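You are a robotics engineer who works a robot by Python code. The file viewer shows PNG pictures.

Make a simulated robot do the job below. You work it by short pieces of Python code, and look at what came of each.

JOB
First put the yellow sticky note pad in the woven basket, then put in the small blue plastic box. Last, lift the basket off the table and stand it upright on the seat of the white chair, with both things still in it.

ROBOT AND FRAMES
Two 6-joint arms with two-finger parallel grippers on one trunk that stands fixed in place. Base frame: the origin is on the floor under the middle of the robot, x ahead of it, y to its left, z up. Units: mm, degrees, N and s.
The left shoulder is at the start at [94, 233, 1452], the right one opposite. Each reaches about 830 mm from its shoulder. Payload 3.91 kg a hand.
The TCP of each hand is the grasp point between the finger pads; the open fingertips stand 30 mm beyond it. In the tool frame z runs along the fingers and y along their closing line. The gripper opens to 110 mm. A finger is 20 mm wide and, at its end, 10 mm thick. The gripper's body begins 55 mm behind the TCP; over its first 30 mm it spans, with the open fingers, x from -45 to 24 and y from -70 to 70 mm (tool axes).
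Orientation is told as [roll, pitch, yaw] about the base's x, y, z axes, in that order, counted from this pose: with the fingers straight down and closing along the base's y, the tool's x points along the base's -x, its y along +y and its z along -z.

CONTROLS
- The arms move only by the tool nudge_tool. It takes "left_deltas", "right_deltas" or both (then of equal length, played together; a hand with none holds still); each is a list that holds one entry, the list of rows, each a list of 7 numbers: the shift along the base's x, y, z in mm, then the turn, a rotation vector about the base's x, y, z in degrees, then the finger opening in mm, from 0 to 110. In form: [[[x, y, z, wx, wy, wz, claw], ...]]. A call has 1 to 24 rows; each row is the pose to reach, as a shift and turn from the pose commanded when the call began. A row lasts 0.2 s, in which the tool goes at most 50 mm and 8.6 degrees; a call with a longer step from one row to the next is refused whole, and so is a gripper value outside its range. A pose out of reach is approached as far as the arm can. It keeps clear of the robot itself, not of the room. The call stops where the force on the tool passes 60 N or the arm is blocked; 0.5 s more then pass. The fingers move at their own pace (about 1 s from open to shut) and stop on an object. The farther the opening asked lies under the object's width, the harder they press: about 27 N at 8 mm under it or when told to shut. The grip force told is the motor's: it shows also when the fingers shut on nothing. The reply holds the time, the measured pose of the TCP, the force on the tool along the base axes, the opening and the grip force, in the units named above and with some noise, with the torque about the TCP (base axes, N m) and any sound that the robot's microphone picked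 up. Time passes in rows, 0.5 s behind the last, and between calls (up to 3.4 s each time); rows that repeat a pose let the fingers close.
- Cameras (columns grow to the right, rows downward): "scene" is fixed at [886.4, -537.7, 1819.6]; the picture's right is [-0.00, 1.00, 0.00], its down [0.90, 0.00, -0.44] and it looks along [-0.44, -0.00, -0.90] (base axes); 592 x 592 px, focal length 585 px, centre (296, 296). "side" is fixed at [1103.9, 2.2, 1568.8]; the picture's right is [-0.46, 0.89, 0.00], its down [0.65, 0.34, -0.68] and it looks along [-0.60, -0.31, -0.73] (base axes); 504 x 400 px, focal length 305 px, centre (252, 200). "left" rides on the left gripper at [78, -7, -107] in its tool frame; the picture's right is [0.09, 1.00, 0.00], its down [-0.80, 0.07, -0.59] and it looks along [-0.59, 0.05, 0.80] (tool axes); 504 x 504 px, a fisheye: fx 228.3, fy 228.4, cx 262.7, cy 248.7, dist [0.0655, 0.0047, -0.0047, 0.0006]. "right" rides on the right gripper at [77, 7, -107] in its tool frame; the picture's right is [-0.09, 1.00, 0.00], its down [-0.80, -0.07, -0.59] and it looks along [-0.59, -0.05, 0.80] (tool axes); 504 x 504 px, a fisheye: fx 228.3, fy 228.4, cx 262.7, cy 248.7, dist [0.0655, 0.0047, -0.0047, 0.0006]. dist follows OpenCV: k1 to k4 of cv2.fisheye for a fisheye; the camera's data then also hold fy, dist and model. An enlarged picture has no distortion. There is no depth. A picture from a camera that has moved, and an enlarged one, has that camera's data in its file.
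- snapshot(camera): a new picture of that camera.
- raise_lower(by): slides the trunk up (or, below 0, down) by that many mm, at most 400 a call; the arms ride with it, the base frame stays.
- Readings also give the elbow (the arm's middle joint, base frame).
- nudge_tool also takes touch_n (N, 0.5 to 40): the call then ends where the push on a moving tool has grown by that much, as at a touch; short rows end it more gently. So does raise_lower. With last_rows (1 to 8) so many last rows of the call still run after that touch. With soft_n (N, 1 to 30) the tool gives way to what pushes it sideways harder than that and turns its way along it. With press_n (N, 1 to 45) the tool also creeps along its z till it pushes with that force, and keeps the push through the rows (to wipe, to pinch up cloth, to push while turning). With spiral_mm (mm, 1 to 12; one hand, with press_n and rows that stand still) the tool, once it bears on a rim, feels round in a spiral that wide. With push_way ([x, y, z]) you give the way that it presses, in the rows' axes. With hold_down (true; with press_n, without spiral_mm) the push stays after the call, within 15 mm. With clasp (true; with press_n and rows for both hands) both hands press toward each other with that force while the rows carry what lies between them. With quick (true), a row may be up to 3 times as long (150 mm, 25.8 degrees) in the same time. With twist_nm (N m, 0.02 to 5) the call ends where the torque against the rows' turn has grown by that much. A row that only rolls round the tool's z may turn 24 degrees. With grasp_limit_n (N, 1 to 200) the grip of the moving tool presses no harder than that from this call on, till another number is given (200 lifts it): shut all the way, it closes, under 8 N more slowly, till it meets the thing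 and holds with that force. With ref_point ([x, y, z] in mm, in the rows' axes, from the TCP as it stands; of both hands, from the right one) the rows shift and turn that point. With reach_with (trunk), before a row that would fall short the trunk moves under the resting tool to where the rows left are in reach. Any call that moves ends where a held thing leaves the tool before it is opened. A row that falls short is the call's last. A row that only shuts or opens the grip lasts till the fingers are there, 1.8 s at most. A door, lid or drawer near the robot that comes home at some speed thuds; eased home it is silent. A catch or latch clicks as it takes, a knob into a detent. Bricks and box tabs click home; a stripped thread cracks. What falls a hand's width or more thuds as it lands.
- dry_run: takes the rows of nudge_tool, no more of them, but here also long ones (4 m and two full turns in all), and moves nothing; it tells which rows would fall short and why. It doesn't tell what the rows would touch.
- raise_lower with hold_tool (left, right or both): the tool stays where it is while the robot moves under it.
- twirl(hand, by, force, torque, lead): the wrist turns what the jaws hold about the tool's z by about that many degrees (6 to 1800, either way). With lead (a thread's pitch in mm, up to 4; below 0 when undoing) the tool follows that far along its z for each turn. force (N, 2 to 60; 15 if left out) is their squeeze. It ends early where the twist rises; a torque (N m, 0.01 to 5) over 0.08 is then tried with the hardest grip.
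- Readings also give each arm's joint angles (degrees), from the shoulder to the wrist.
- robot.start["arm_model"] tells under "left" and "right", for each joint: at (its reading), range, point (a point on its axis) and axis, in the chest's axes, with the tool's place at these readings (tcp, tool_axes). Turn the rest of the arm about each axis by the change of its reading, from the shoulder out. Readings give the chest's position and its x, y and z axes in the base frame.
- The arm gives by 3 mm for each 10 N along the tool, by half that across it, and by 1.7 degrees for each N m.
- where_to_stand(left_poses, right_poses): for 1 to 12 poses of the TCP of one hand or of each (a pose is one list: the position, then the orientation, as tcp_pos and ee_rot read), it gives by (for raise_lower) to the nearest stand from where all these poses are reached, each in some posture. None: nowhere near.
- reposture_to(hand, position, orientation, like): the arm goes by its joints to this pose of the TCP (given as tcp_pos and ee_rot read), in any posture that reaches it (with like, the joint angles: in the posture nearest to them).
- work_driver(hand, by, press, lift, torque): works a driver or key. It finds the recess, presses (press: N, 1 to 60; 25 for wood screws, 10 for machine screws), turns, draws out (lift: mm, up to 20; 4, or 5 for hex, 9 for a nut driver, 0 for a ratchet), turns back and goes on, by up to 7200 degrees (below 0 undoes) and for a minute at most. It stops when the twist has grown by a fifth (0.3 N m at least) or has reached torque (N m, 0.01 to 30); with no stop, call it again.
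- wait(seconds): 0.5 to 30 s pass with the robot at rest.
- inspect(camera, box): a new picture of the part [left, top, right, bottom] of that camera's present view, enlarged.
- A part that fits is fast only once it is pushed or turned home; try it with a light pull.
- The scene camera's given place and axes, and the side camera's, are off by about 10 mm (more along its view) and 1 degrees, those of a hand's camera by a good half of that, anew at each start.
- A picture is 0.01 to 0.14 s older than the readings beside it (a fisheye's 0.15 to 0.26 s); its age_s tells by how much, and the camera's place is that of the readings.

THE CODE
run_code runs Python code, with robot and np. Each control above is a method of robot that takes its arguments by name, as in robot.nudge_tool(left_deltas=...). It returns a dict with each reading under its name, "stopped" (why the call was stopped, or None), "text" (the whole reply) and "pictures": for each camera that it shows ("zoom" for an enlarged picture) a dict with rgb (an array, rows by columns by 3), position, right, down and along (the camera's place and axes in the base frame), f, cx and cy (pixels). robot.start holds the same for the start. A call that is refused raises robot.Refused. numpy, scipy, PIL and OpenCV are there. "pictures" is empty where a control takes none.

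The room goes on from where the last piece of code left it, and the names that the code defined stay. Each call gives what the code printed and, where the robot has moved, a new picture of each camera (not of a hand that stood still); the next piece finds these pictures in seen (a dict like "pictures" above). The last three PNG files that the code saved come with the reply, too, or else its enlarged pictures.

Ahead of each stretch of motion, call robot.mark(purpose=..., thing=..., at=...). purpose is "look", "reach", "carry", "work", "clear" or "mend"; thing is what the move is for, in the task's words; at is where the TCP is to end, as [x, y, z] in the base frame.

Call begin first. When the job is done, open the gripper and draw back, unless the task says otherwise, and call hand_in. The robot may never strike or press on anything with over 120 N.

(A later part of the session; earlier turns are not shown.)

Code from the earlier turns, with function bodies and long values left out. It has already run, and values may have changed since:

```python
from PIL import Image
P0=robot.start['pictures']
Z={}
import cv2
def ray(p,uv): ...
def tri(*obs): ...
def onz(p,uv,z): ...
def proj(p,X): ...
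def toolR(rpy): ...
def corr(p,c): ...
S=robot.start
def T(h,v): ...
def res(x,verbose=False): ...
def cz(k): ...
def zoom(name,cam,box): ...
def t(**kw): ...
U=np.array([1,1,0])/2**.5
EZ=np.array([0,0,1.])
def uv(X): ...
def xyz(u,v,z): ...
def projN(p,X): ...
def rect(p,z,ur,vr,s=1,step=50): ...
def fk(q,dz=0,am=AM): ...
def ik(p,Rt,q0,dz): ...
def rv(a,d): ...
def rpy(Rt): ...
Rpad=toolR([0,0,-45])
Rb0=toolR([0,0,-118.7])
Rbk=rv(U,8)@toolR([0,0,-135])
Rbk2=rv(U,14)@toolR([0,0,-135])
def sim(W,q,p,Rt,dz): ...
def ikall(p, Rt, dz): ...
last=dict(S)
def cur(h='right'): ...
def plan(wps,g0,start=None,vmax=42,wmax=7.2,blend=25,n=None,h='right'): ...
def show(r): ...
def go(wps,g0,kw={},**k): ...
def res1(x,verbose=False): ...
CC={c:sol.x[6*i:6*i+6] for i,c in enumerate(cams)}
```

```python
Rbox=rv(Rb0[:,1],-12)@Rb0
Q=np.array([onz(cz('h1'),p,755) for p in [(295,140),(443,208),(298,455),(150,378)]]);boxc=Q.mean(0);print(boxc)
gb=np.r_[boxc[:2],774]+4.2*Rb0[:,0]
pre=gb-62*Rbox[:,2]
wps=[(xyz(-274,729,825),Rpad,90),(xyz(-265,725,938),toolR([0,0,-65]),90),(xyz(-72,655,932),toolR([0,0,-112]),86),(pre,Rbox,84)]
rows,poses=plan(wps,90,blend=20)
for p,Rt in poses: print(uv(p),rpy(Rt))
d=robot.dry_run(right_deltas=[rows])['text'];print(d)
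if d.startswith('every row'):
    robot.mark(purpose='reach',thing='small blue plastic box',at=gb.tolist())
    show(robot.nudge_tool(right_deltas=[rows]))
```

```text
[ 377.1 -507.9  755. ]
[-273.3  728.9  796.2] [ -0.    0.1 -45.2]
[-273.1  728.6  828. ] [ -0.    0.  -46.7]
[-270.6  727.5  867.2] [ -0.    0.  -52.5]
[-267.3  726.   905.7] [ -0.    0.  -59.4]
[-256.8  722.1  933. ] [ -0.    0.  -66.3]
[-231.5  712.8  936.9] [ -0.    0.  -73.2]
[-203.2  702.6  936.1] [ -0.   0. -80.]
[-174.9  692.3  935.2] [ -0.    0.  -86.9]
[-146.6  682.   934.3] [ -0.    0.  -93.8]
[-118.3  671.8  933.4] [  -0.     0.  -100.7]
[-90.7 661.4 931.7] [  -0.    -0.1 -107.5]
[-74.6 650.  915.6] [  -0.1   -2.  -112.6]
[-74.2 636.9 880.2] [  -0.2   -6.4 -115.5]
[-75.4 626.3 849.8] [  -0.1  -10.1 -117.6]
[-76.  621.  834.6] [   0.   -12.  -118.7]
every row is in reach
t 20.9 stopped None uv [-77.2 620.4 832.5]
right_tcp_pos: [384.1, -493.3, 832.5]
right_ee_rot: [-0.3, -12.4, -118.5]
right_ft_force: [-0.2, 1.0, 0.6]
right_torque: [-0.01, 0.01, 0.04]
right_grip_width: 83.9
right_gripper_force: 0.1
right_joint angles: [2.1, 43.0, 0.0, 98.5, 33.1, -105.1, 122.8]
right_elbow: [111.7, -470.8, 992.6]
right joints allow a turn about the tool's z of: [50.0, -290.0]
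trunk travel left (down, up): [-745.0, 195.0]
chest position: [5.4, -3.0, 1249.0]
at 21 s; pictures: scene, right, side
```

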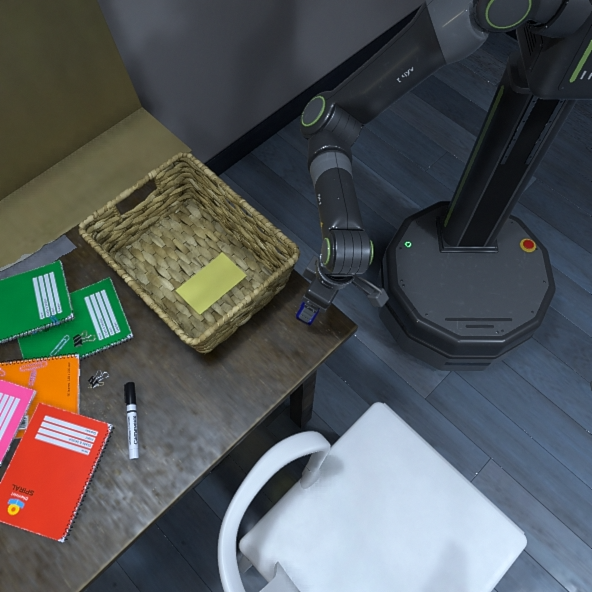

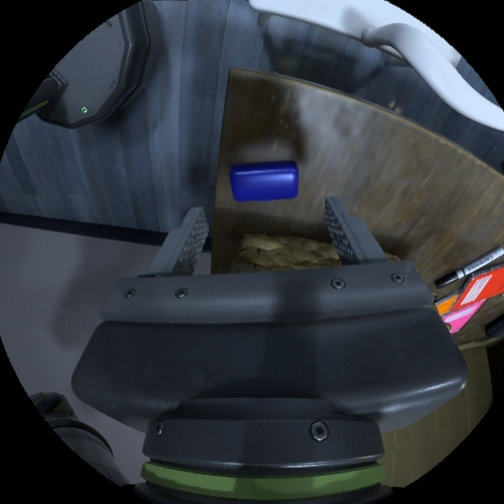

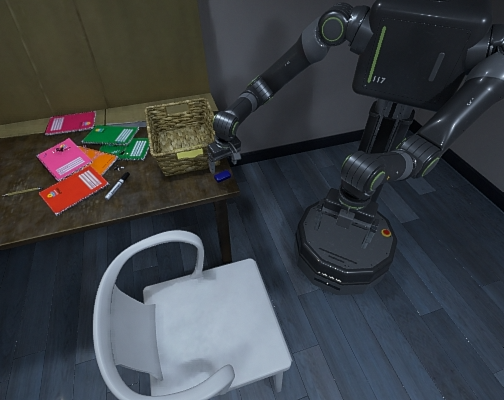

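```python
zoom('l1','right',[205,125,325,245]);im=Z['l1']['rgb'].copy()
for z,col in((741,(255,255,0)),(756,(255,0,0))):
    pts=[proj(cz('l1'),np.r_[boxc[:2],z]+a*31*Rb0[:,1]+b*17*Rb0[:,0]) for a,b in((1,1),(1,-1),(-1,-1),(-1,1))]
    cv2.polylines(im,[np.int32(pts)],True,col,1)
Image.fromarray(im).save('l1.png')
zoom('l2','side',[180,110,280,190]);
```

```text
at 21 s; pictures: l1.png, l2.png
```

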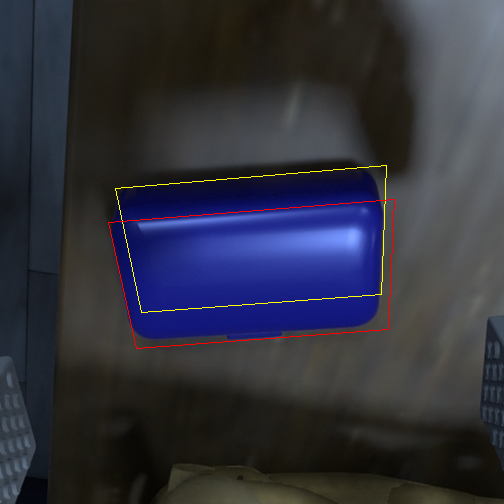

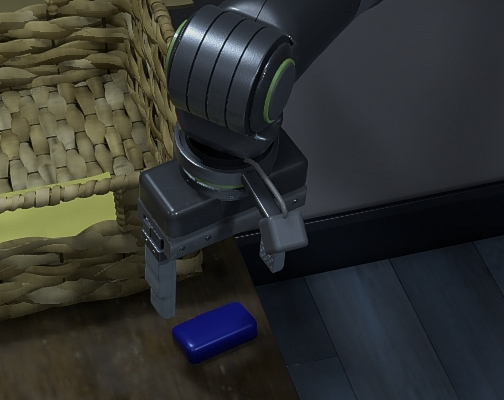

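```python
g=gb-1.0*Rb0[:,1]+1.0*Rb0[:,0]+1*EZ
go([(g,Rbox,84)],84,vmax=22)
if not last['stopped']: show(robot.nudge_tool(right_deltas=[[[0,0,0,0,0,0,48]]],grasp_limit_n=12))
```

```text
t 22.2 stopped None uv [-86.1 623.7 774.9]
right_tcp_pos: [380.1, -501.9, 774.9]
right_ee_rot: [-0.1, -11.9, -118.5]
right_ft_force: [0.0, 0.9, 0.3]
right_torque: [0.0, 0.01, -0.03]
right_grip_width: 83.9
right_gripper_force: 0.0
right_joint angles: [0.7, 38.7, 0.0, 89.8, 28.0, -96.1, 118.0]
right_elbow: [105.7, -451.6, 976.3]
right joints allow a turn about the tool's z of: [50.0, -290.0]
trunk travel left (down, up): [-745.0, 195.0]
chest position: [5.2, -3.1, 1248.9]
t 24.6 stopped None uv [-88.9 623.7 775.2]
right_tcp_pos: [378.2, -503.9, 775.2]
right_ee_rot: [-0.1, -11.9, -119.0]
right_ft_force: [-0.5, 0.1, 0.8]
right_mean force: [-0.06, -0.02, -0.16]
right_torque: [0.0, 0.02, 0.03]
right_grip_width: 47.7
right_gripper_force: 0.1
right_joint angles: [0.8, 38.8, 0.0, 89.7, 28.2, -96.1, 118.4]
right_elbow: [105.7, -451.6, 976.3]
right joints allow a turn about the tool's z of: [50.0, -290.0]
trunk travel left (down, up): [-745.0, 195.0]
chest position: [5.2, -3.2, 1248.9]
at 25 s; pictures: scene, right, side
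```

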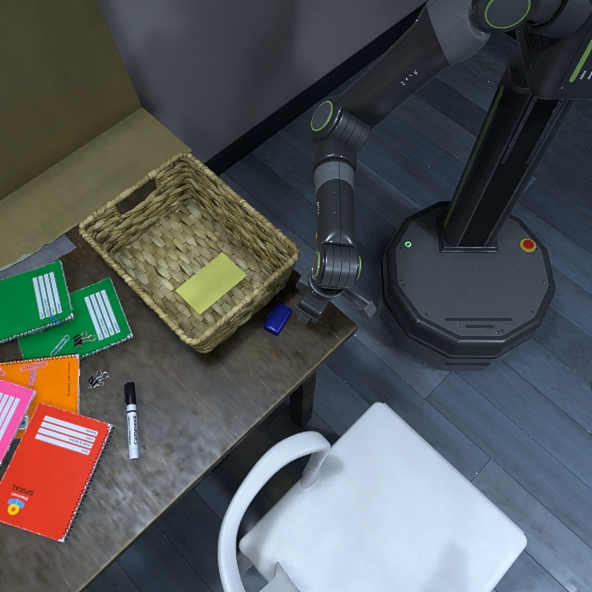

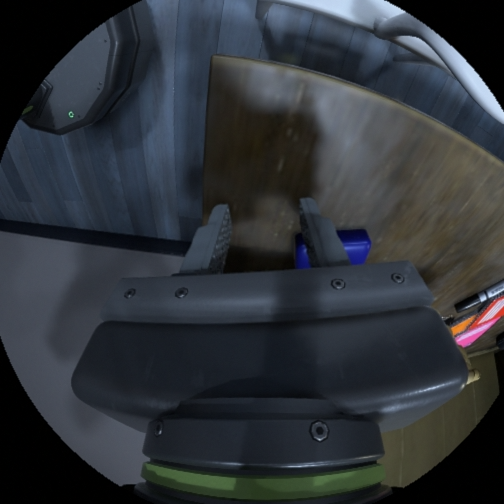

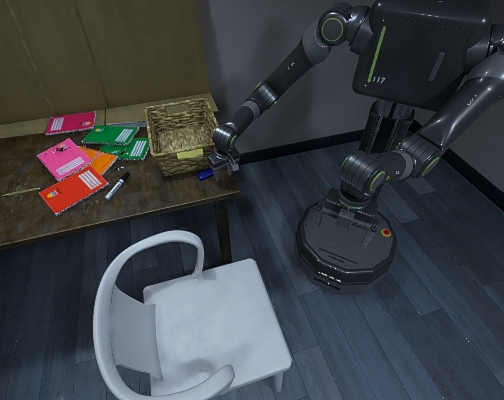

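```python
zoom('m1','scene',[240,270,340,370]);zoom('m2','side',[175,140,255,200]);zoom('m3','right',[275,180,395,300]);
```

```text
at 25 s; pictures: m1.png, m2.png, m3.png
```

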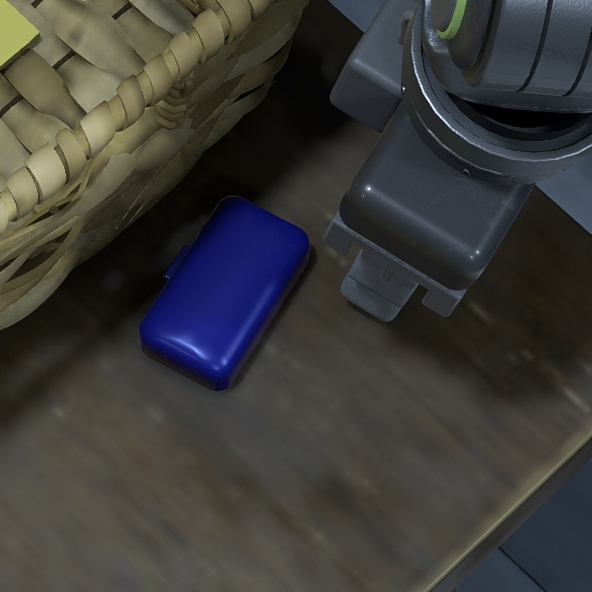

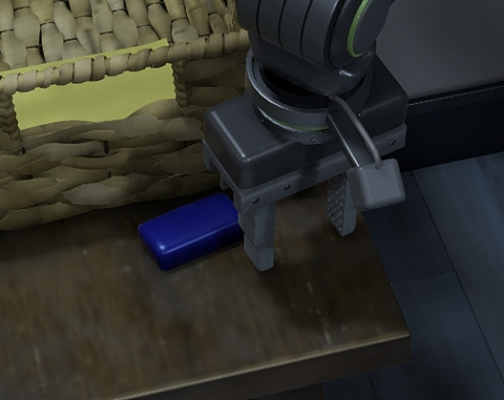

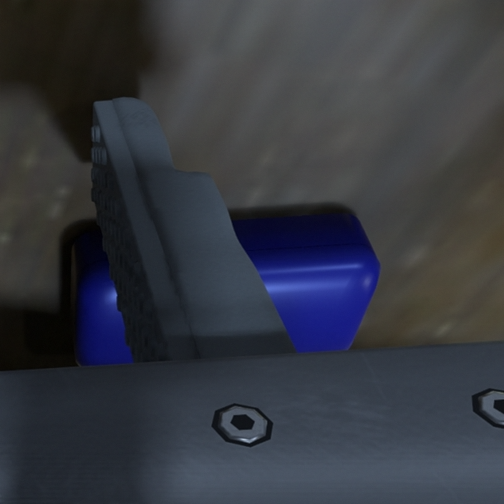

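```python
print('latch',t(m1=(184,245))) if False else None
for k,c in {'m1':[(227,190),(315,235),(222,382),(134,333)],'m2':[(226,188),(247,217),(158,255),(134,224)]}.items():
    Q=np.array([onz(cz(k),p,755) for p in c]);print(k,Q.mean(0),uv(Q.mean(0)))
    a=(Q[2]+Q[3]-Q[0]-Q[1])/2;b=(Q[1]+Q[2]-Q[0]-Q[3])/2;print(np.linalg.norm(a),np.degrees(np.arctan2(a[1],a[0])),np.linalg.norm(b),np.degrees(np.arctan2(b[1],b[0])))
def br(im,g=.6): return (255*(im/255.)**g).astype(np.uint8)
Image.fromarray(np.hstack([br(rect(cz('m1'),751,(-180,-60),(620,740),5,10)),br(rect(cz('h1'),751,(-150,-30),(565,685),5,10)),br(rect(cz('l1'),751,(-150,-30),(565,685),5,10))])).save('r1.png')
zoom('n1','left',[0,30,90,120]);Image.fromarray(br(Z['n1']['rgb'])).save('n1.png')
Image.fromarray(br(Z['h2']['rgb'],.5)).save('n2.png')
```

```text
m1 [ 400.3 -571.7  755. ] [-121.2  687.3  755. ]
61.48118918449988 -29.168533590828037 34.34640210063337 60.44068896346965
m2 [ 398.7 -572.6  755. ] [-123.   686.8  755. ]
63.18376207145089 -29.609886253366767 32.55679017861625 58.93998219626057
at 25 s; pictures: r1.png, n1.png, n2.png
```

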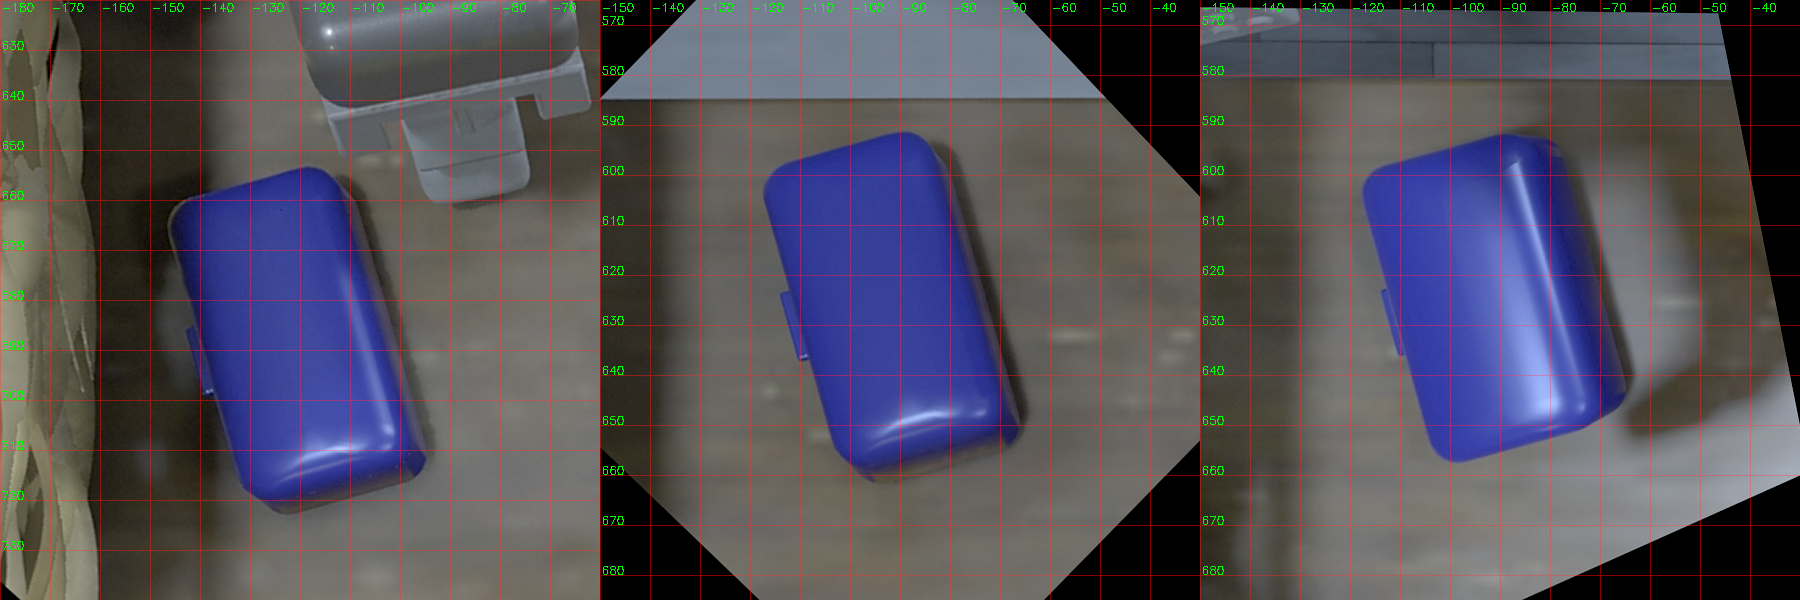

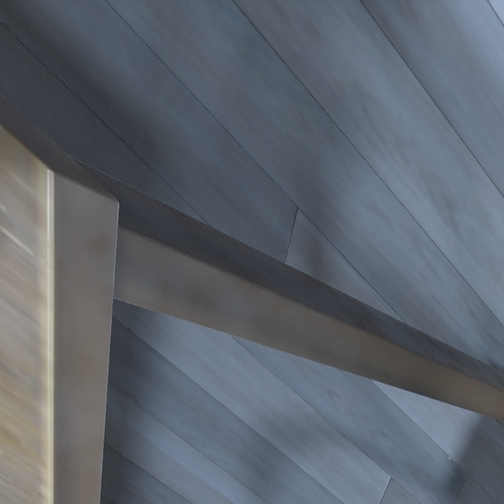

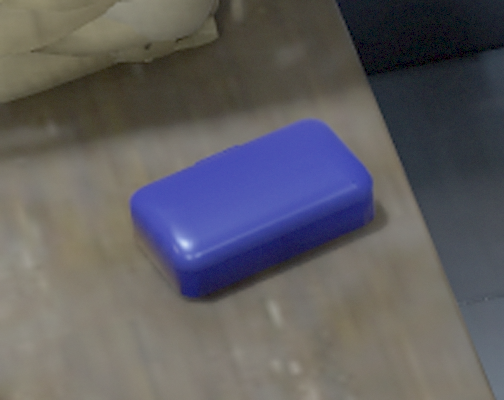

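```python
Rb0=toolR([0,0,-119.3]);Rbox=rv(Rb0[:,1],-25)@Rb0
boxc=np.array([399.7,-571.8,750])
gb=np.r_[boxc[:2],772.5]+9.5*Rb0[:,0]
pre=gb-32*Rbox[:,2];p,Rt=cur()
wps=[(p-30*Rt[:,2],rv(Rb0[:,1],-15)@Rb0,78),(pre,Rbox,78)]
rows,poses=plan(wps,60,blend=12,vmax=22,wmax=4)
for p,Rt in poses: print(uv(p),rpy(Rt))
d=robot.dry_run(right_deltas=[rows])['text'];print(d)
if d.startswith('every row'):
    robot.mark(purpose='mend',thing='small blue plastic box',at=gb.tolist())
    show(robot.nudge_tool(right_deltas=[rows]))
    zoom('l1','right',[195,120,335,260]);im=Z['l1']['rgb'].copy()
    for z,col in((741,(255,255,0)),(754,(255,0,0))):
        pts=[proj(cz('l1'),np.r_[boxc[:2],z]+a*30.5*Rb0[:,1]+b*17*Rb0[:,0]) for a,b in((1,1),(1,-1),(-1,-1),(-1,1))]
        cv2.polylines(im,[np.int32(pts)],True,col,1)
    Image.fromarray(im).save('l1.png')
    zoom('l2','scene',[220,220,380,380])
```

```text
[-87.3 623.5 783.1] [  -0.1  -12.8 -119.1]
[-85.2 625.1 796.8] [  -0.   -14.6 -119.2]
[-87.4 637.6 803.2] [  -0.   -17.6 -119.3]
[-92.8 656.9 802.7] [  -0.   -20.9 -119.3]
[-97.3 672.8 801.9] [  -0.   -23.6 -119.3]
[-99.5 680.7 801.5] [   0.   -25.  -119.3]
every row is in reach
t 26.2 stopped None uv [-98.4 680.4 802.7]
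right_tcp_pos: [411.6, -550.7, 802.7]
right_ee_rot: [0.2, -25.2, -119.3]
right_ft_force: [-0.3, 0.0, 0.4]
right_torque: [0.03, -0.01, -0.01]
right_grip_width: 77.8
right_gripper_force: 0.1
right_joint angles: [9.8, 38.1, 0.0, 80.9, 14.5, -102.5, 113.1]
right_elbow: [155.7, -449.8, 981.4]
right joints allow a turn about the tool's z of: [60.0, -280.0]
trunk travel left (down, up): [-745.0, 195.0]
chest position: [5.6, -3.3, 1248.9]
at 26 s; pictures: scene, right, side, l1.png, l2.png
```

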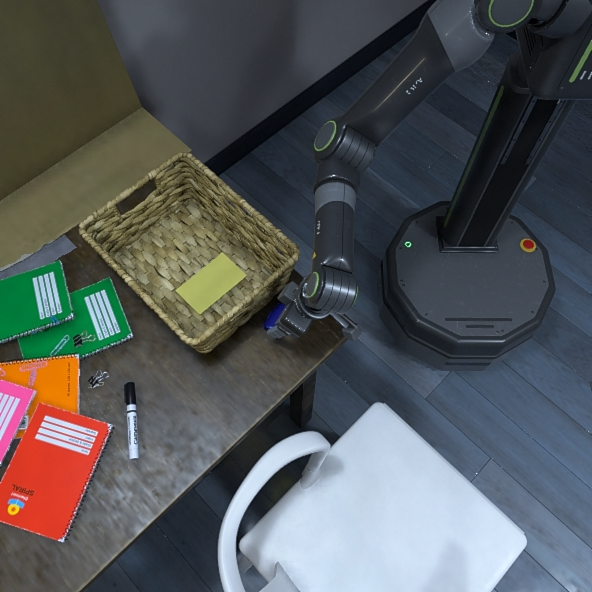

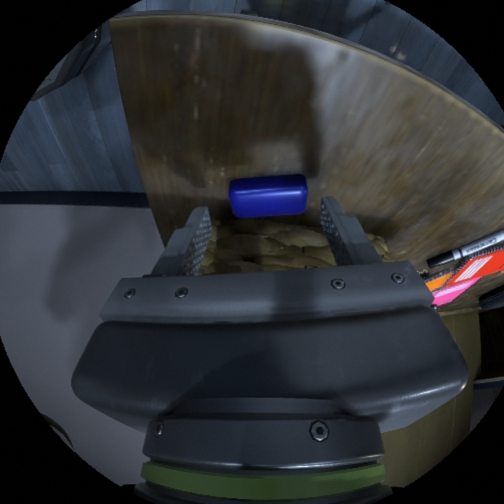

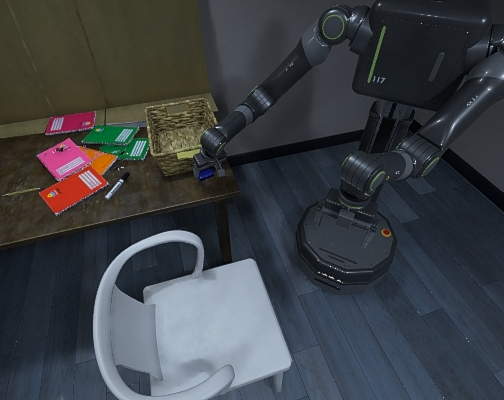

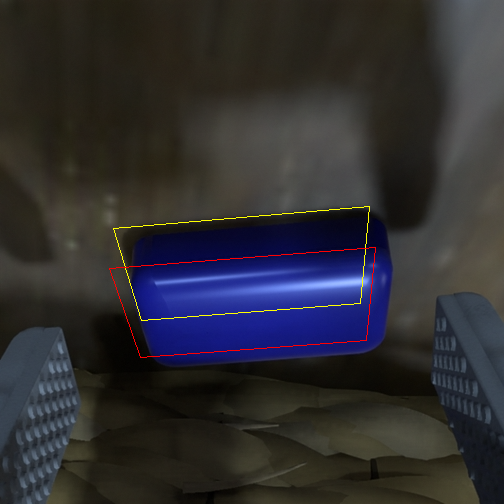

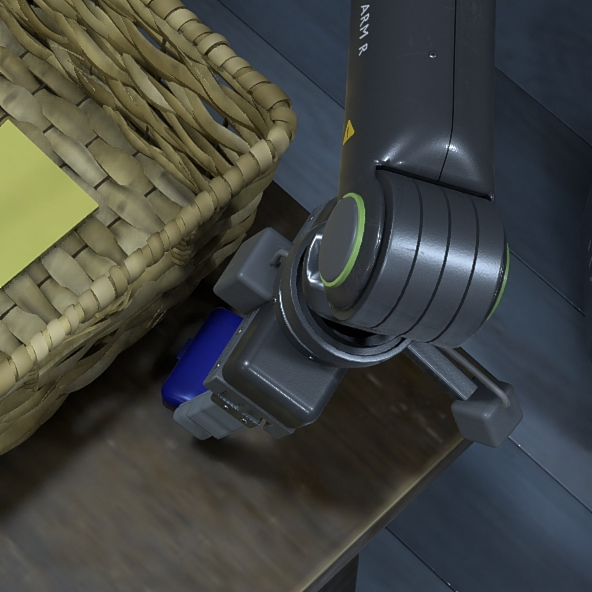

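```python
def toolcam(p):
    q=dict(p);Rs=toolR(S['right_ee_rot']);r=P0['right']
    q['position']=np.array([77.,7,-107])
    for k in('right','down','along'): q[k]=Rs.T@r[k]
    return corr(q,CC['right'])
tc=toolcam(Z['l1'])
print('fingers',onz(tc,(63,329),30),onz(tc,(436,297),30))
p,Rt=cur();n=Rbox.T@EZ
def onpl(uvp,z):
    o,d=ray(tc,uvp);return o+d*((z-802)-o@n)/(d@n)
print('box ends',onpl((139,310),751),onpl((390,292),751),'far edge',onpl((265,359),753),'near edge',onpl((255,243),748))
print([ (robot.snapshot(camera='right')['pictures']['right']['position']) for i in range(3)], p+Rt@np.array([77,7,-107]),Z['l1']['position'])
Image.fromarray(br(Z['l1']['rgb'],.5)).save('n2.png')
```

```text
fingers [  8.2 -38.7  30. ] [ 8.8 40.9 30. ]
box ends [ -0.4 -27.   56.5] [-1.  35.6 56.8] far edge [-20.7   3.4  63.7] near edge [15.6  3.5 52.3]
[array([ 473.5, -452.5,  867.5]), array([ 473.5, -452.5,  867.5]), array([ 473.5, -452.5,  867.5])] [ 473.8 -453.4  866.8] [ 473.5 -452.5  867.5]
at 26 s; pictures: n2.png
```

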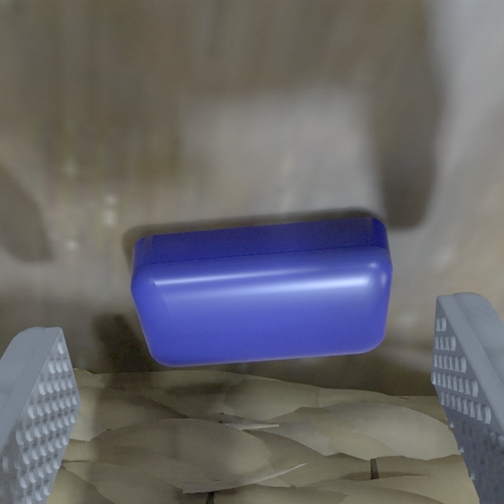

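```python
dv=Rbox@np.array([-1.5,3.0,34.0])
show(robot.nudge_tool(right_deltas=[[np.r_[dv*s,0,0,0,78].tolist() for s in(.25,.55,.8,.93,1)]],touch_n=3))
show(robot.nudge_tool(right_deltas=[[[0,0,0,0,0,0,57]]],grasp_limit_n=4))
zoom('o1','right',[185,150,345,310]);Image.fromarray(br(Z['o1']['rgb'])).save('o1.png');zoom('o2','side',[175,140,255,200]);
```

```text
t 28.0 stopped None uv [-111.9  688.   773.8]
right_tcp_pos: [407.4, -565.6, 773.8]
right_ee_rot: [0.3, -25.1, -119.3]
right_ft_force: [0.5, 0.2, 0.4]
right_torque: [-0.01, -0.03, 0.04]
right_grip_width: 77.8
right_gripper_force: 0.0
right_joint angles: [9.5, 37.4, 0.0, 74.7, 13.7, -96.1, 111.7]
right_elbow: [155.6, -444.5, 977.0]
right joints allow a turn about the tool's z of: [60.0, -280.0]
trunk travel left (down, up): [-745.0, 195.0]
chest position: [5.5, -3.3, 1248.9]
t 30.4 stopped None uv [-111.9  688.7  773.7]
right_tcp_pos: [407.8, -566.1, 773.7]
right_ee_rot: [0.0, -24.8, -119.2]
right_ft_force: [-0.3, -0.2, 1.0]
right_mean force: [-0.15, -0.18, 0.34]
right_torque: [0.01, -0.01, -0.02]
right_grip_width: 61.9
right_gripper_force: 3.1
right_joint angles: [9.7, 37.5, 0.0, 74.4, 14.1, -96.0, 111.5]
right_elbow: [158.9, -445.3, 979.1]
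right joints allow a turn about the tool's z of: [60.0, -280.0]
trunk travel left (down, up): [-745.0, 195.0]
chest position: [5.4, -3.1, 1248.9]
at 30 s; pictures: scene, right, side, o1.png, o2.png
```

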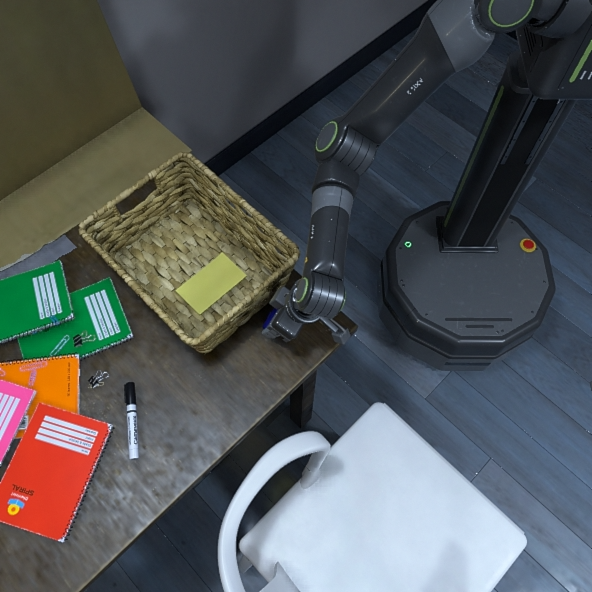

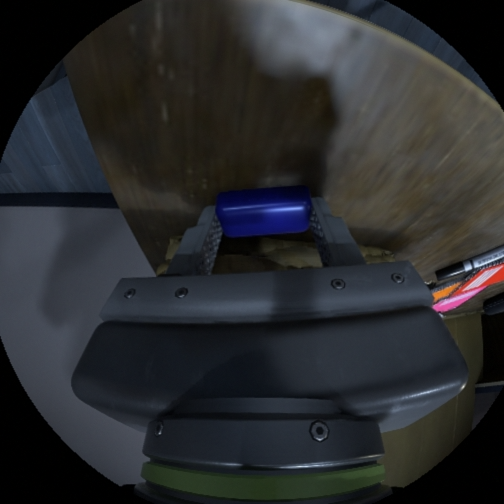

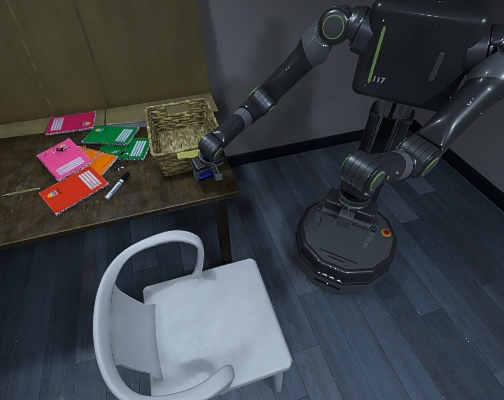

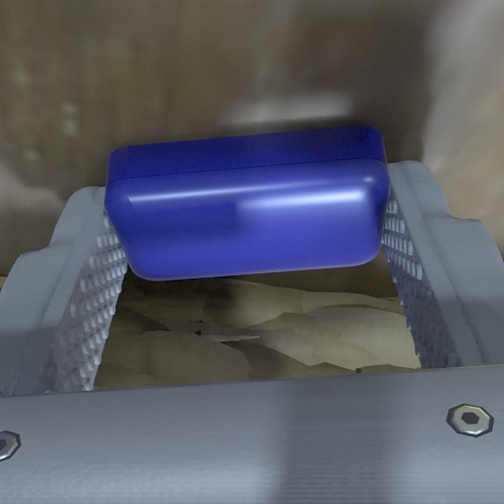

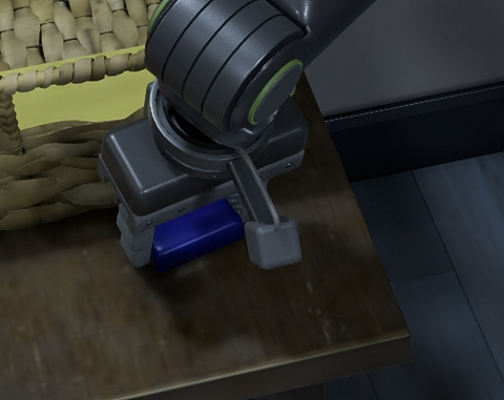

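```python
def blue(im):
    a=im.astype(int);m=(a[...,2]>a[...,0]+35)&(a[...,2]>a[...,1]+35)&(a[...,0]<60);m[:150]=0;m[280:]=0;m[:,:190]=0;m[:,340:]=0
    y,x=np.nonzero(m);return np.array([x.mean(),y.mean(),len(x)])
b0=blue(seen['right']['rgb'])
Rmid=rv(Rb0[:,1],-14)@Rb0;Rin=rv(EZ,-8)@Rbox
robot.mark(purpose='carry',thing='small blue plastic box',at=xyz(-378,715,784).tolist())
p,Rt=cur()
go([(p-55*Rbox[:,2],Rt,57)],57,vmax=22)
b1=blue(robot.snapshot(camera='right')['pictures']['right']['rgb']);print(b0,b1)
wps=[(xyz(-84,695,940),Rmid,57),(xyz(-225,715,940),Rbox,57),(xyz(-345,715,900),Rin,57),(xyz(-378,715,800),Rin,57)]
rows,poses=plan(wps,57,blend=20,vmax=34)
d=robot.dry_run(right_deltas=[rows])['text'];print(d)
if d.startswith('every row') and np.abs(b1-b0)[:2].max()<2 and last['right_grip_width']>60.5:
    show(robot.nudge_tool(right_deltas=[rows]))
```

```text
t 31.9 stopped None uv [-89.1 682.1 822.1]
right_tcp_pos: [419.3, -545.3, 822.1]
right_ee_rot: [-0.1, -24.8, -119.2]
right_ft_force: [-0.5, -0.2, 0.0]
right_torque: [-0.02, -0.01, -0.02]
right_grip_width: 61.9
right_gripper_force: 2.6
right_joint angles: [11.1, 39.1, 0.0, 83.0, 15.8, -105.8, 113.3]
right_elbow: [164.2, -453.0, 988.3]
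right joints allow a turn about the tool's z of: [60.0, -280.0]
trunk travel left (down, up): [-745.0, 195.0]
chest position: [5.6, -3.2, 1248.9]
[ 261.3  213.5 3472. ] [ 262.6  211.2 3881. ]
every row is in reach
at 32 s; pictures: scene, right, side
```

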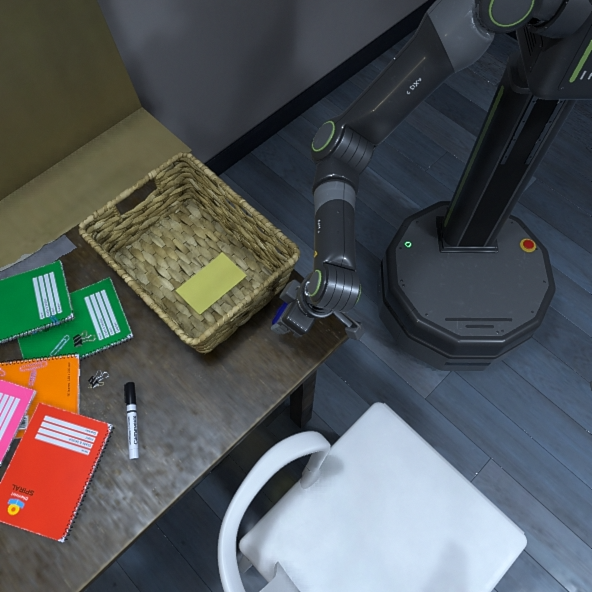

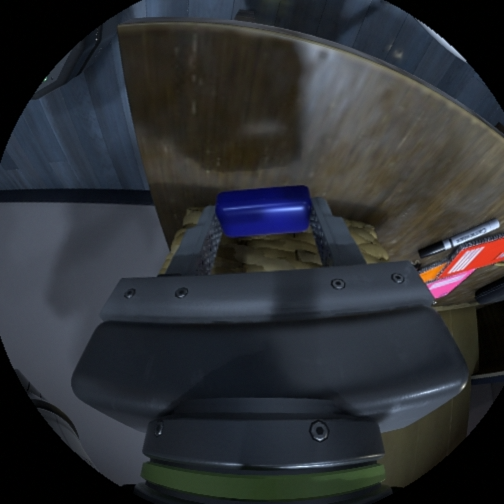

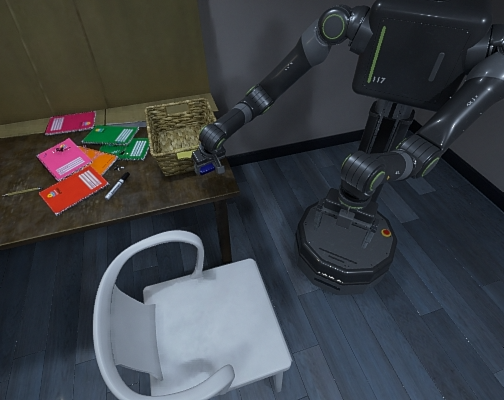

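```python
show(robot.nudge_tool(right_deltas=[rows]))
if not last['stopped'] and last['right_grip_width']>60.5:
    show(robot.nudge_tool(right_deltas=[[[0,0,-2.5*i,0,0,0,57] for i in range(1,10)]],touch_n=2))
```

```text
t 35.8 stopped None uv [-377.7  714.2  801.7]
right_tcp_pos: [238.0, -772.1, 801.7]
right_ee_rot: [0.4, -25.2, -127.2]
right_ft_force: [1.0, 0.0, -0.5]
right_torque: [-0.02, -0.01, -0.03]
right_grip_width: 61.9
right_gripper_force: 3.1
right_joint angles: [-7.9, 62.2, 0.0, 58.0, 43.4, -72.8, 103.8]
right_elbow: [65.1, -543.6, 1087.0]
right joints allow a turn about the tool's z of: [70.0, -270.0]
trunk travel left (down, up): [-745.0, 195.0]
chest position: [5.3, -3.1, 1250.1]
t 38.1 stopped stopped in row 9 (right hand): the force on the tool changed by as much as was asked; the commanded pose now lies on the row's line, as far along as the tool got uv [-377.7  715.6  783.5]
right_tcp_pos: [238.9, -773.1, 783.5]
right_ee_rot: [0.3, -25.3, -127.1]
right_ft_force: [0.6, 0.4, -0.3]
right_torque: [-0.02, -0.04, 0.01]
right_grip_width: 61.9
right_gripper_force: 2.8
right_joint angles: [-5.5, 59.8, 0.0, 53.6, 41.1, -70.8, 101.8]
right_elbow: [74.6, -539.0, 1072.7]
right joints allow a turn about the tool's z of: [70.0, -270.0]
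trunk travel left (down, up): [-745.0, 195.0]
chest position: [5.5, -3.3, 1250.1]
stopped in row 9 (right hand): the force on the tool changed by as much as was asked; the commanded pose now lies on the row's line, as far along as the tool got
at 38 s; pictures: scene, right, side
```

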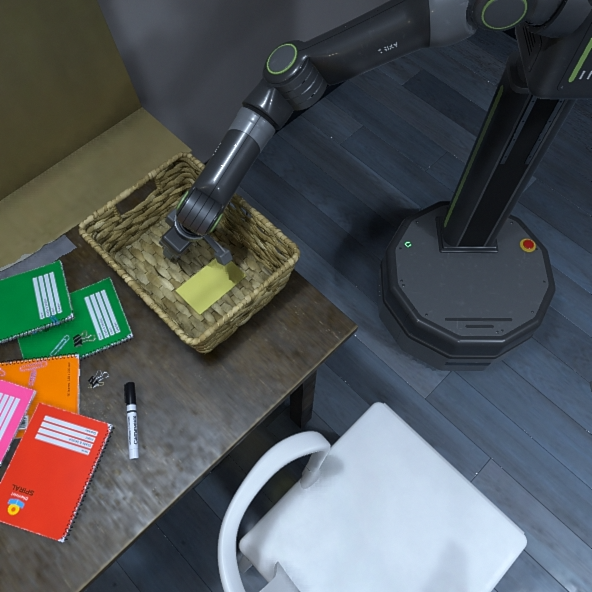

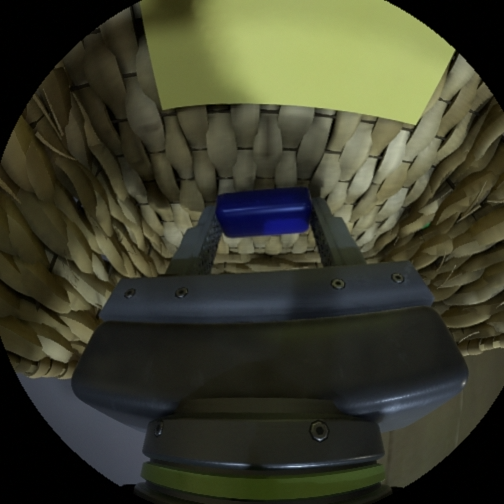

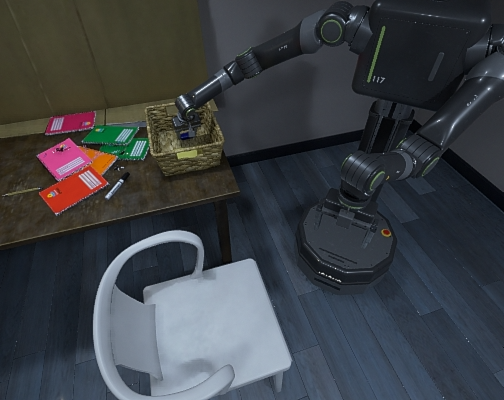

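```python
robot.mark(purpose='clear',thing='small blue plastic box',at=list(map(float,last['right_tcp_pos'])))
show(robot.nudge_tool(right_deltas=[[[0,0,0,0,0,0,76]]]))
print('bottom',uv(onz(cz('a2'),(126,166),739)),uv(onz(cz('a2'),(325,124),739)),uv(onz(cz('b1'),(330,518),739)))
print('floor in',[uv(onz(cz('b1'),q,748)) for q in [(298,152),(120,285)]],[uv(onz(cz('b2'),q,748)) for q in [(318,160),(135,190)]])
print('rim',uv(t(b1=(548,280),b2=(391,226),b3=(467,405))[0]),uv(t(b1=(303,491),b2=(118,280))[0]))
for dz in(-90,-110,-130,-150):
    print(dz)
    for name,p1,R1 in[('orim',xyz(-323,590,922),Rbk),('rim',xyz(-323,601,824),Rbk),('lift',xyz(-323,600,880),Rbk2),('mid',xyz(0,600,890),Rbk2),('och890',xyz(318,590,890),Rbk2),('och890 8',xyz(318,590,890),Rbk),('och920 8',xyz(318,590,920),Rbk),('och950 8',xyz(318,590,950),Rbk)]:
        o=ikall(p1,R1,dz)
        print('  ',name,o[0] if o else None,*( [fk(o[0],dz)[2][3],fk(o[0],dz)[2][5]] if o else []))
print(fk(S['left_joint angles'],-110,S['arm_model']['left'])[2])
```

```text
t 39.1 stopped None uv [-377.7  715.7  783.1]
right_tcp_pos: [239.0, -773.2, 783.1]
right_ee_rot: [0.2, -25.3, -127.1]
right_ft_force: [0.6, 0.1, 0.2]
right_mean force: [-0.09, 0.15, -0.15]
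right_torque: [-0.03, -0.02, 0.04]
right_grip_width: 75.8
right_gripper_force: 0.0
right_joint angles: [-5.3, 59.7, 0.0, 53.3, 41.0, -70.8, 101.6]
right_elbow: [76.6, -533.6, 1073.3]
right joints allow a turn about the tool's z of: [70.0, -270.0]
trunk travel left (down, up): [-745.0, 195.0]
chest position: [5.5, -3.1, 1250.1]
bottom [-175.   840.2  739. ] [-178.1  615.7  739. ] [-171.7  838.4  739. ]
floor in [array([-467.6,  623.5,  748. ]), array([-466.9,  829.4,  748. ])] [array([-466. ,  624.4,  748. ]), array([-469.2,  836.9,  748. ])]
rim [-155.   603.1  866.6] [-153.4  857.8  864.4]
-90
   orim [-32.8  72.9   0.   80.6  85.1 -63.7 113.1] [ -11.4 -563.8 1273. ] [ 207.4 -664.4 1110.2]
   rim [-16.8  55.9   0.   60.3  69.9 -67.4 101.3] [  18.4 -522.8 1165.4] [ 215.2 -672.2 1012.2]
   lift [-19.6  63.    0.   66.2  77.5 -75.8 104.4] [  15.8 -544.5 1204.3] [ 228.3 -685.3 1064.4]
   mid [  11.2   34.6    0.    79.9   43.8 -102.9  133.4] [ 167.2 -430.8 1077.8] [ 456.7 -456.9 1074.4]
   och890 None
   och890 8 [ 53.4   5.9   0.   24.3  15.6 -81.7 138.4] [ 383.9 -230.2 1165.2] [ 660.7 -211.2 1078.2]
   och920 8 [ 50.7   6.3   0.   35.8  15.3 -90.4 140.3] [ 374.3 -235.8 1151.8] [ 660.7 -211.2 1108.1]
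   och950 8 [ 49.9   6.7   0.   43.3  15.6 -96.9 141.7] [ 371.5 -239.4 1148.2] [ 660.7 -211.2 1138.1]
-110
   orim [-36.4  77.5   0.   83.2  89.6 -61.3 114.2] [  -7.9 -570.7 1281.6] [ 207.4 -664.4 1110.2]
   rim [-19.5  58.7   0.   64.7  72.3 -67.9 103.9] [   9.8 -531.4 1162.2] [ 215.2 -672.2 1012.2]
   lift [-22.2  66.2   0.   69.7  80.7 -75.5 106.4] [  10.7 -552.5 1204.1] [ 228.3 -685.3 1064.4]
   mid [  11.3   36.2    0.    83.1   45.9 -105.3  135.5] [ 166.8 -438.6 1063.4] [ 456.7 -456.9 1074.4]
   och890 [ 58.2   7.6   0.   16.8  21.5 -83.7 135.7] [ 401.  -234.  1172.7] [ 674.5 -225.  1074.4]
   och890 8 [ 51.3   6.1   0.   32.7  15.3 -87.8 139.8] [ 376.4 -234.3 1134.6] [ 660.7 -211.2 1078.2]
   och920 8 [ 50.    6.5   0.   41.1  15.5 -94.9 141.3] [ 372.  -238.3 1128.7] [ 660.7 -211.2 1108.1]
   och950 8 [  49.8    7.     0.    47.2   16.  -100.7  142.6] [ 371.7 -241.4 1128.5] [ 660.7 -211.2 1138.1]
-130
   orim [-40.9  82.9   0.   85.5  95.2 -57.8 114.5] [   0.2 -576.3 1294.1] [ 207.4 -664.4 1110.2]
   rim [-22.1  61.7   0.   68.7  74.9 -68.  106.3] [   3.1 -540.  1160.7] [ 215.2 -672.2 1012.2]
   lift [-24.9  69.8   0.   72.8  84.3 -74.8 108.1] [   7.4 -560.  1205.9] [ 228.3 -685.3 1064.4]
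   mid [  11.5   37.9    0.    86.    48.1 -107.6  137.7] [ 167.2 -446.6 1049.7] [ 456.7 -456.9 1074.4]
   och890 [ 55.    7.9   0.   27.8  21.2 -91.  138.1] [ 390.7 -240.1 1135.5] [ 674.5 -225.  1074.4]
   och890 8 [ 50.3   6.4   0.   38.6  15.4 -92.7 140.8] [ 372.9 -237.1 1109.9] [ 660.7 -211.2 1078.1]
   och920 8 [ 49.8   6.8   0.   45.3  15.8 -98.9 142.1] [ 371.4 -240.5 1108.1] [ 660.7 -211.2 1108.1]
   och950 8 [  50.2    7.4    0.    50.5   16.4 -104.2  143.4] [ 373.1 -243.2 1110.4] [ 660.7 -211.2 1138.1]
-150
   orim [-47.1  89.8   0.   87.5 103.  -52.4 113.6] [  16.7 -579.8 1312.6] [ 207.4 -664.4 1110.2]
   rim [-24.7  65.    0.   72.3  77.9 -67.7 108.5] [  -1.7 -548.4 1161. ] [ 215.2 -672.2 1012.2]
   lift [-27.9  73.6   0.   75.6  88.3 -73.5 109.4] [   6.1 -567.  1209.9] [ 228.3 -685.3 1064.4]
   mid [  11.9   39.6    0.    88.7   50.6 -109.8  140. ] [ 168.4 -454.7 1036.8] [ 456.7 -456.9 1074.4]
   och890 [ 53.7   8.2   0.   34.3  21.3 -96.1 139.7] [ 386.5 -243.6 1109.2] [ 674.5 -225.  1074.4]
   och890 8 [ 49.9   6.7   0.   43.3  15.6 -96.9 141.7] [ 371.5 -239.4 1088.2] [ 660.7 -211.2 1078.1]
   och920 8 [  50.     7.2    0.    48.9   16.2 -102.5  143. ] [ 372.3 -242.3 1089.3] [ 660.7 -211.2 1108.1]
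   och950 8 [  50.7    7.8    0.    53.3   17.  -107.5  144.2] [ 375.4 -244.9 1093.5] [ 660.7 -211.2 1138.1]
[[  80.2  165.5 1335.7]
 [  94.1  233.8 1342.4]
 [ 166.1  193.9 1277.2]
 [ 345.8   97.  1140.4]
 [ 430.5   60.  1161.9]
 [ 595.4   -7.9 1246. ]
 [ 595.5   -8.1 1191. ]]
at 39 s; pictures: scene, right, side
```

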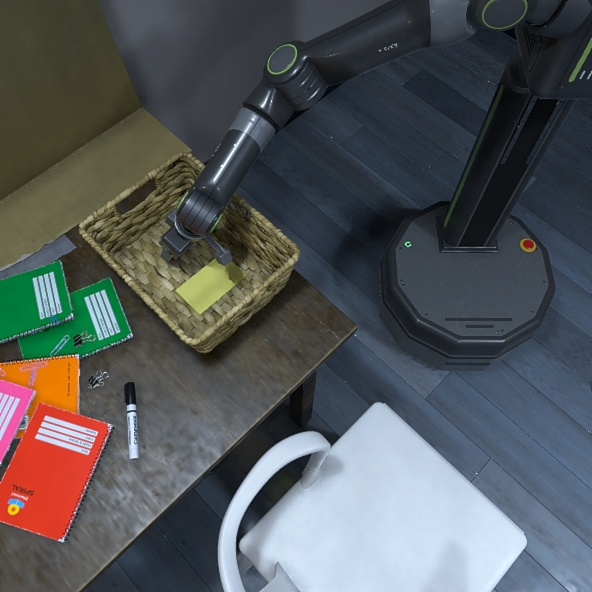

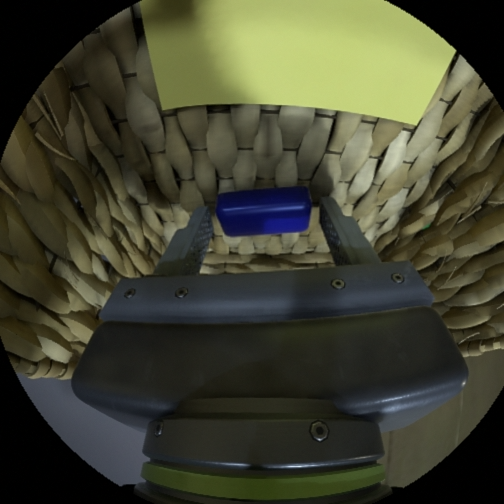

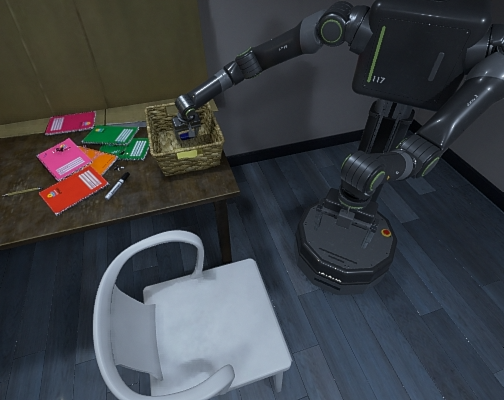

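```python
def Rk(a): return rv(U,-a)@toolR([0,0,-135])
print(uv(Rk(8)[:,2])*100)
for dz in(-50,-70,-90,-110):
    print(dz)
    for name,p1,R1 in[('orim0',xyz(-323,596,920),Rk(2)),('orim',xyz(-323,589,920),Rk(8)),('rim',xyz(-323,602,824),Rk(8)),('lift',xyz(-323,600,880),Rk(14)),('mid',xyz(-150,600,890),Rk(14)),('mid',xyz(50,600,890),Rk(14)),('mid',xyz(200,600,890),Rk(14)),('och890',xyz(318,600,890),Rk(14)),('och890 8',xyz(318,600,890),Rk(8)),('och860 8',xyz(318,600,860),Rk(8))]:
        o=ikall(p1,R1,dz)
        print('  ',name,o[0] if o else None,*( [fk(o[0],dz)[2][3],fk(o[0],dz)[2][5]] if o else []))
```

```text
[ -0.   13.9 -99. ]
-50
   orim0 [-32.3  65.9   0.   80.5  73.1 -54.  116. ] [ -28.3 -547.6 1277.5] [ 188.2 -645.3 1109.9]
   orim [-37.   66.1   0.   85.5  67.2 -46.  122.7] [ -44.6 -545.9 1287.9] [ 169.3 -626.3 1108.2]
   rim [-21.6  50.6   0.   63.7  61.  -47.  105.9] [ -11.5 -501.5 1186.7] [ 178.5 -635.5 1012.2]
   lift [-32.2  58.    0.   79.5  57.9 -41.8 120.8] [ -47.1 -523.7 1240.3] [ 163.3 -620.3 1064.4]
   mid [-16.8  44.7   0.   94.4  34.  -67.  137.2] [   6.8 -478.6 1154.4] [ 285.6 -498.  1074.4]
   mid [  5.7  20.2   0.   88.8  10.2 -84.6 136.1] [ 136.3 -354.6 1070.9] [ 427.  -356.5 1074.4]
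   mid [ 23.4   6.5   0.   69.1  -3.3 -82.6 138.9] [ 242.9 -264.9 1084.5] [ 533.1 -250.5 1074.4]
   och890 [ 43.4   0.3   0.   36.3  -7.9 -70.2 147.1] [ 339.9 -208.5 1153.5] [ 616.5 -167.1 1074.4]
   och890 8 [ 47.1   2.    0.   29.7  -0.7 -70.5 144.5] [ 357.  -214.7 1171.2] [ 630.3 -180.9 1078.2]
   och860 8 None
-70
   orim0 [-35.3  69.9   0.   83.5  76.2 -52.5 118.1] [ -27.9 -556.3 1282.8] [ 188.2 -645.3 1109.9]
   orim [-40.3  70.5   0.   88.6  69.8 -44.2 125.4] [ -41.7 -555.2 1295. ] [ 169.3 -626.3 1108.2]
   rim [-24.3  53.3   0.   68.5  61.8 -47.9 109.4] [ -20.7 -510.7 1183.2] [ 178.5 -635.5 1012.2]
   lift [-35.   61.5   0.   83.2  59.2 -41.5 124.1] [ -49.6 -533.6 1242.3] [ 163.3 -620.3 1064.4]
   mid [-17.8  47.5   0.   97.8  35.8 -68.7 139.5] [   4.4 -490.4 1147.6] [ 285.6 -498.  1074.4]
   mid [  5.8  21.3   0.   92.3  11.3 -88.2 136.8] [ 137.1 -360.8 1053.4] [ 427.  -356.5 1074.4]
   mid [ 23.4   6.8   0.   73.1  -3.  -86.5 138.5] [ 243.  -266.8 1064.7] [ 533.1 -250.5 1074.4]
   och890 [ 42.    0.3   0.   42.8  -7.9 -75.3 146.1] [ 334.  -210.1 1127.6] [ 616.5 -167.1 1074.4]
   och890 8 [ 45.2   2.1   0.   37.5  -0.9 -76.4 144.1] [ 349.2 -217.5 1142.3] [ 630.3 -180.9 1078.2]
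   och860 8 [ 48.7   2.    0.   24.3  -0.5 -66.8 144.7] [ 363.5 -212.6 1158.9] [ 630.3 -180.9 1048.2]
-90
   orim0 [-38.8  74.5   0.   86.3  79.9 -50.2 120. ] [ -24.2 -564.5 1291.1] [ 188.2 -645.3 1109.9]
   orim [-44.1  75.5   0.   91.3  72.9 -41.3 128. ] [ -34.9 -563.9 1305.5] [ 169.3 -626.3 1108.2]
   rim [-26.9  56.2   0.   72.8  63.  -48.5 112.5] [ -27.9 -520.  1181.3] [ 178.5 -635.5 1012.2]
   lift [-37.9  65.4   0.   86.5  60.8 -40.6 127.4] [ -49.7 -543.5 1246.7] [ 163.3 -620.3 1064.4]
   mid [-18.7  50.6   0.  101.1  37.9 -70.1 142. ] [   3.  -502.6 1142.5] [ 285.6 -498.  1074.4]
   mid [  6.1  22.5   0.   95.6  12.4 -91.8 137.5] [ 139.  -367.5 1036.4] [ 427.  -356.5 1074.4]
   mid [ 23.6   7.2   0.   76.6  -2.7 -90.3 138.3] [ 244.4 -268.9 1045.7] [ 533.1 -250.5 1074.4]
   och890 [ 41.3   0.3   0.   48.1  -7.8 -79.9 145.3] [ 330.8 -211.3 1104.4] [ 616.5 -167.1 1074.4]
   och890 8 [ 44.1   2.2   0.   43.4  -0.9 -81.3 143.8] [ 344.9 -219.4 1117.7] [ 630.3 -180.9 1078.2]
   och860 8 [ 46.    2.    0.   33.9  -0.9 -73.6 144.3] [ 352.5 -216.3 1126. ] [ 630.3 -180.9 1048.2]
-110
   orim0 [-43.   79.8   0.   88.8  84.4 -46.8 121.4] [ -16.  -571.6 1303.1] [ 188.2 -645.3 1109.9]
   orim [-48.8  81.5   0.   93.8  76.8 -37.  130.5] [ -21.8 -571.5 1320.2] [ 169.3 -626.3 1108.2]
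   rim [-29.6  59.3   0.   76.7  64.6 -48.5 115.5] [ -33.1 -529.5 1181.1] [ 178.5 -635.5 1012.2]
   lift [-41.2  69.8   0.   89.6  62.7 -39.  130.8] [ -46.7 -553.1 1253.8] [ 163.3 -620.3 1064.4]
   mid [-19.6  54.    0.  104.1  40.2 -71.1 144.6] [   2.8 -515.1 1139.4] [ 285.6 -498.  1074.4]
   mid [  6.7  23.8   0.   98.7  13.8 -95.2 138.4] [ 142.  -374.5 1020. ] [ 427.  -356.5 1074.4]
   mid [ 24.    7.6   0.   79.9  -2.3 -94.  138.1] [ 247.  -271.  1027.2] [ 533.1 -250.5 1074.4]
   och890 [ 41.    0.4   0.   52.7  -7.7 -84.  144.6] [ 329.5 -212.3 1083.2] [ 616.5 -167.1 1074.4]
   och890 8 [ 43.6   2.4   0.   48.3  -0.9 -85.7 143.5] [ 342.9 -220.9 1095.6] [ 630.3 -180.9 1078.2]
   och860 8 [ 44.6   2.1   0.   40.6  -0.9 -79.  143.9] [ 346.7 -218.5 1099.7] [ 630.3 -180.9 1048.2]
at 39 s; pictures: none, as the robot has not moved
```

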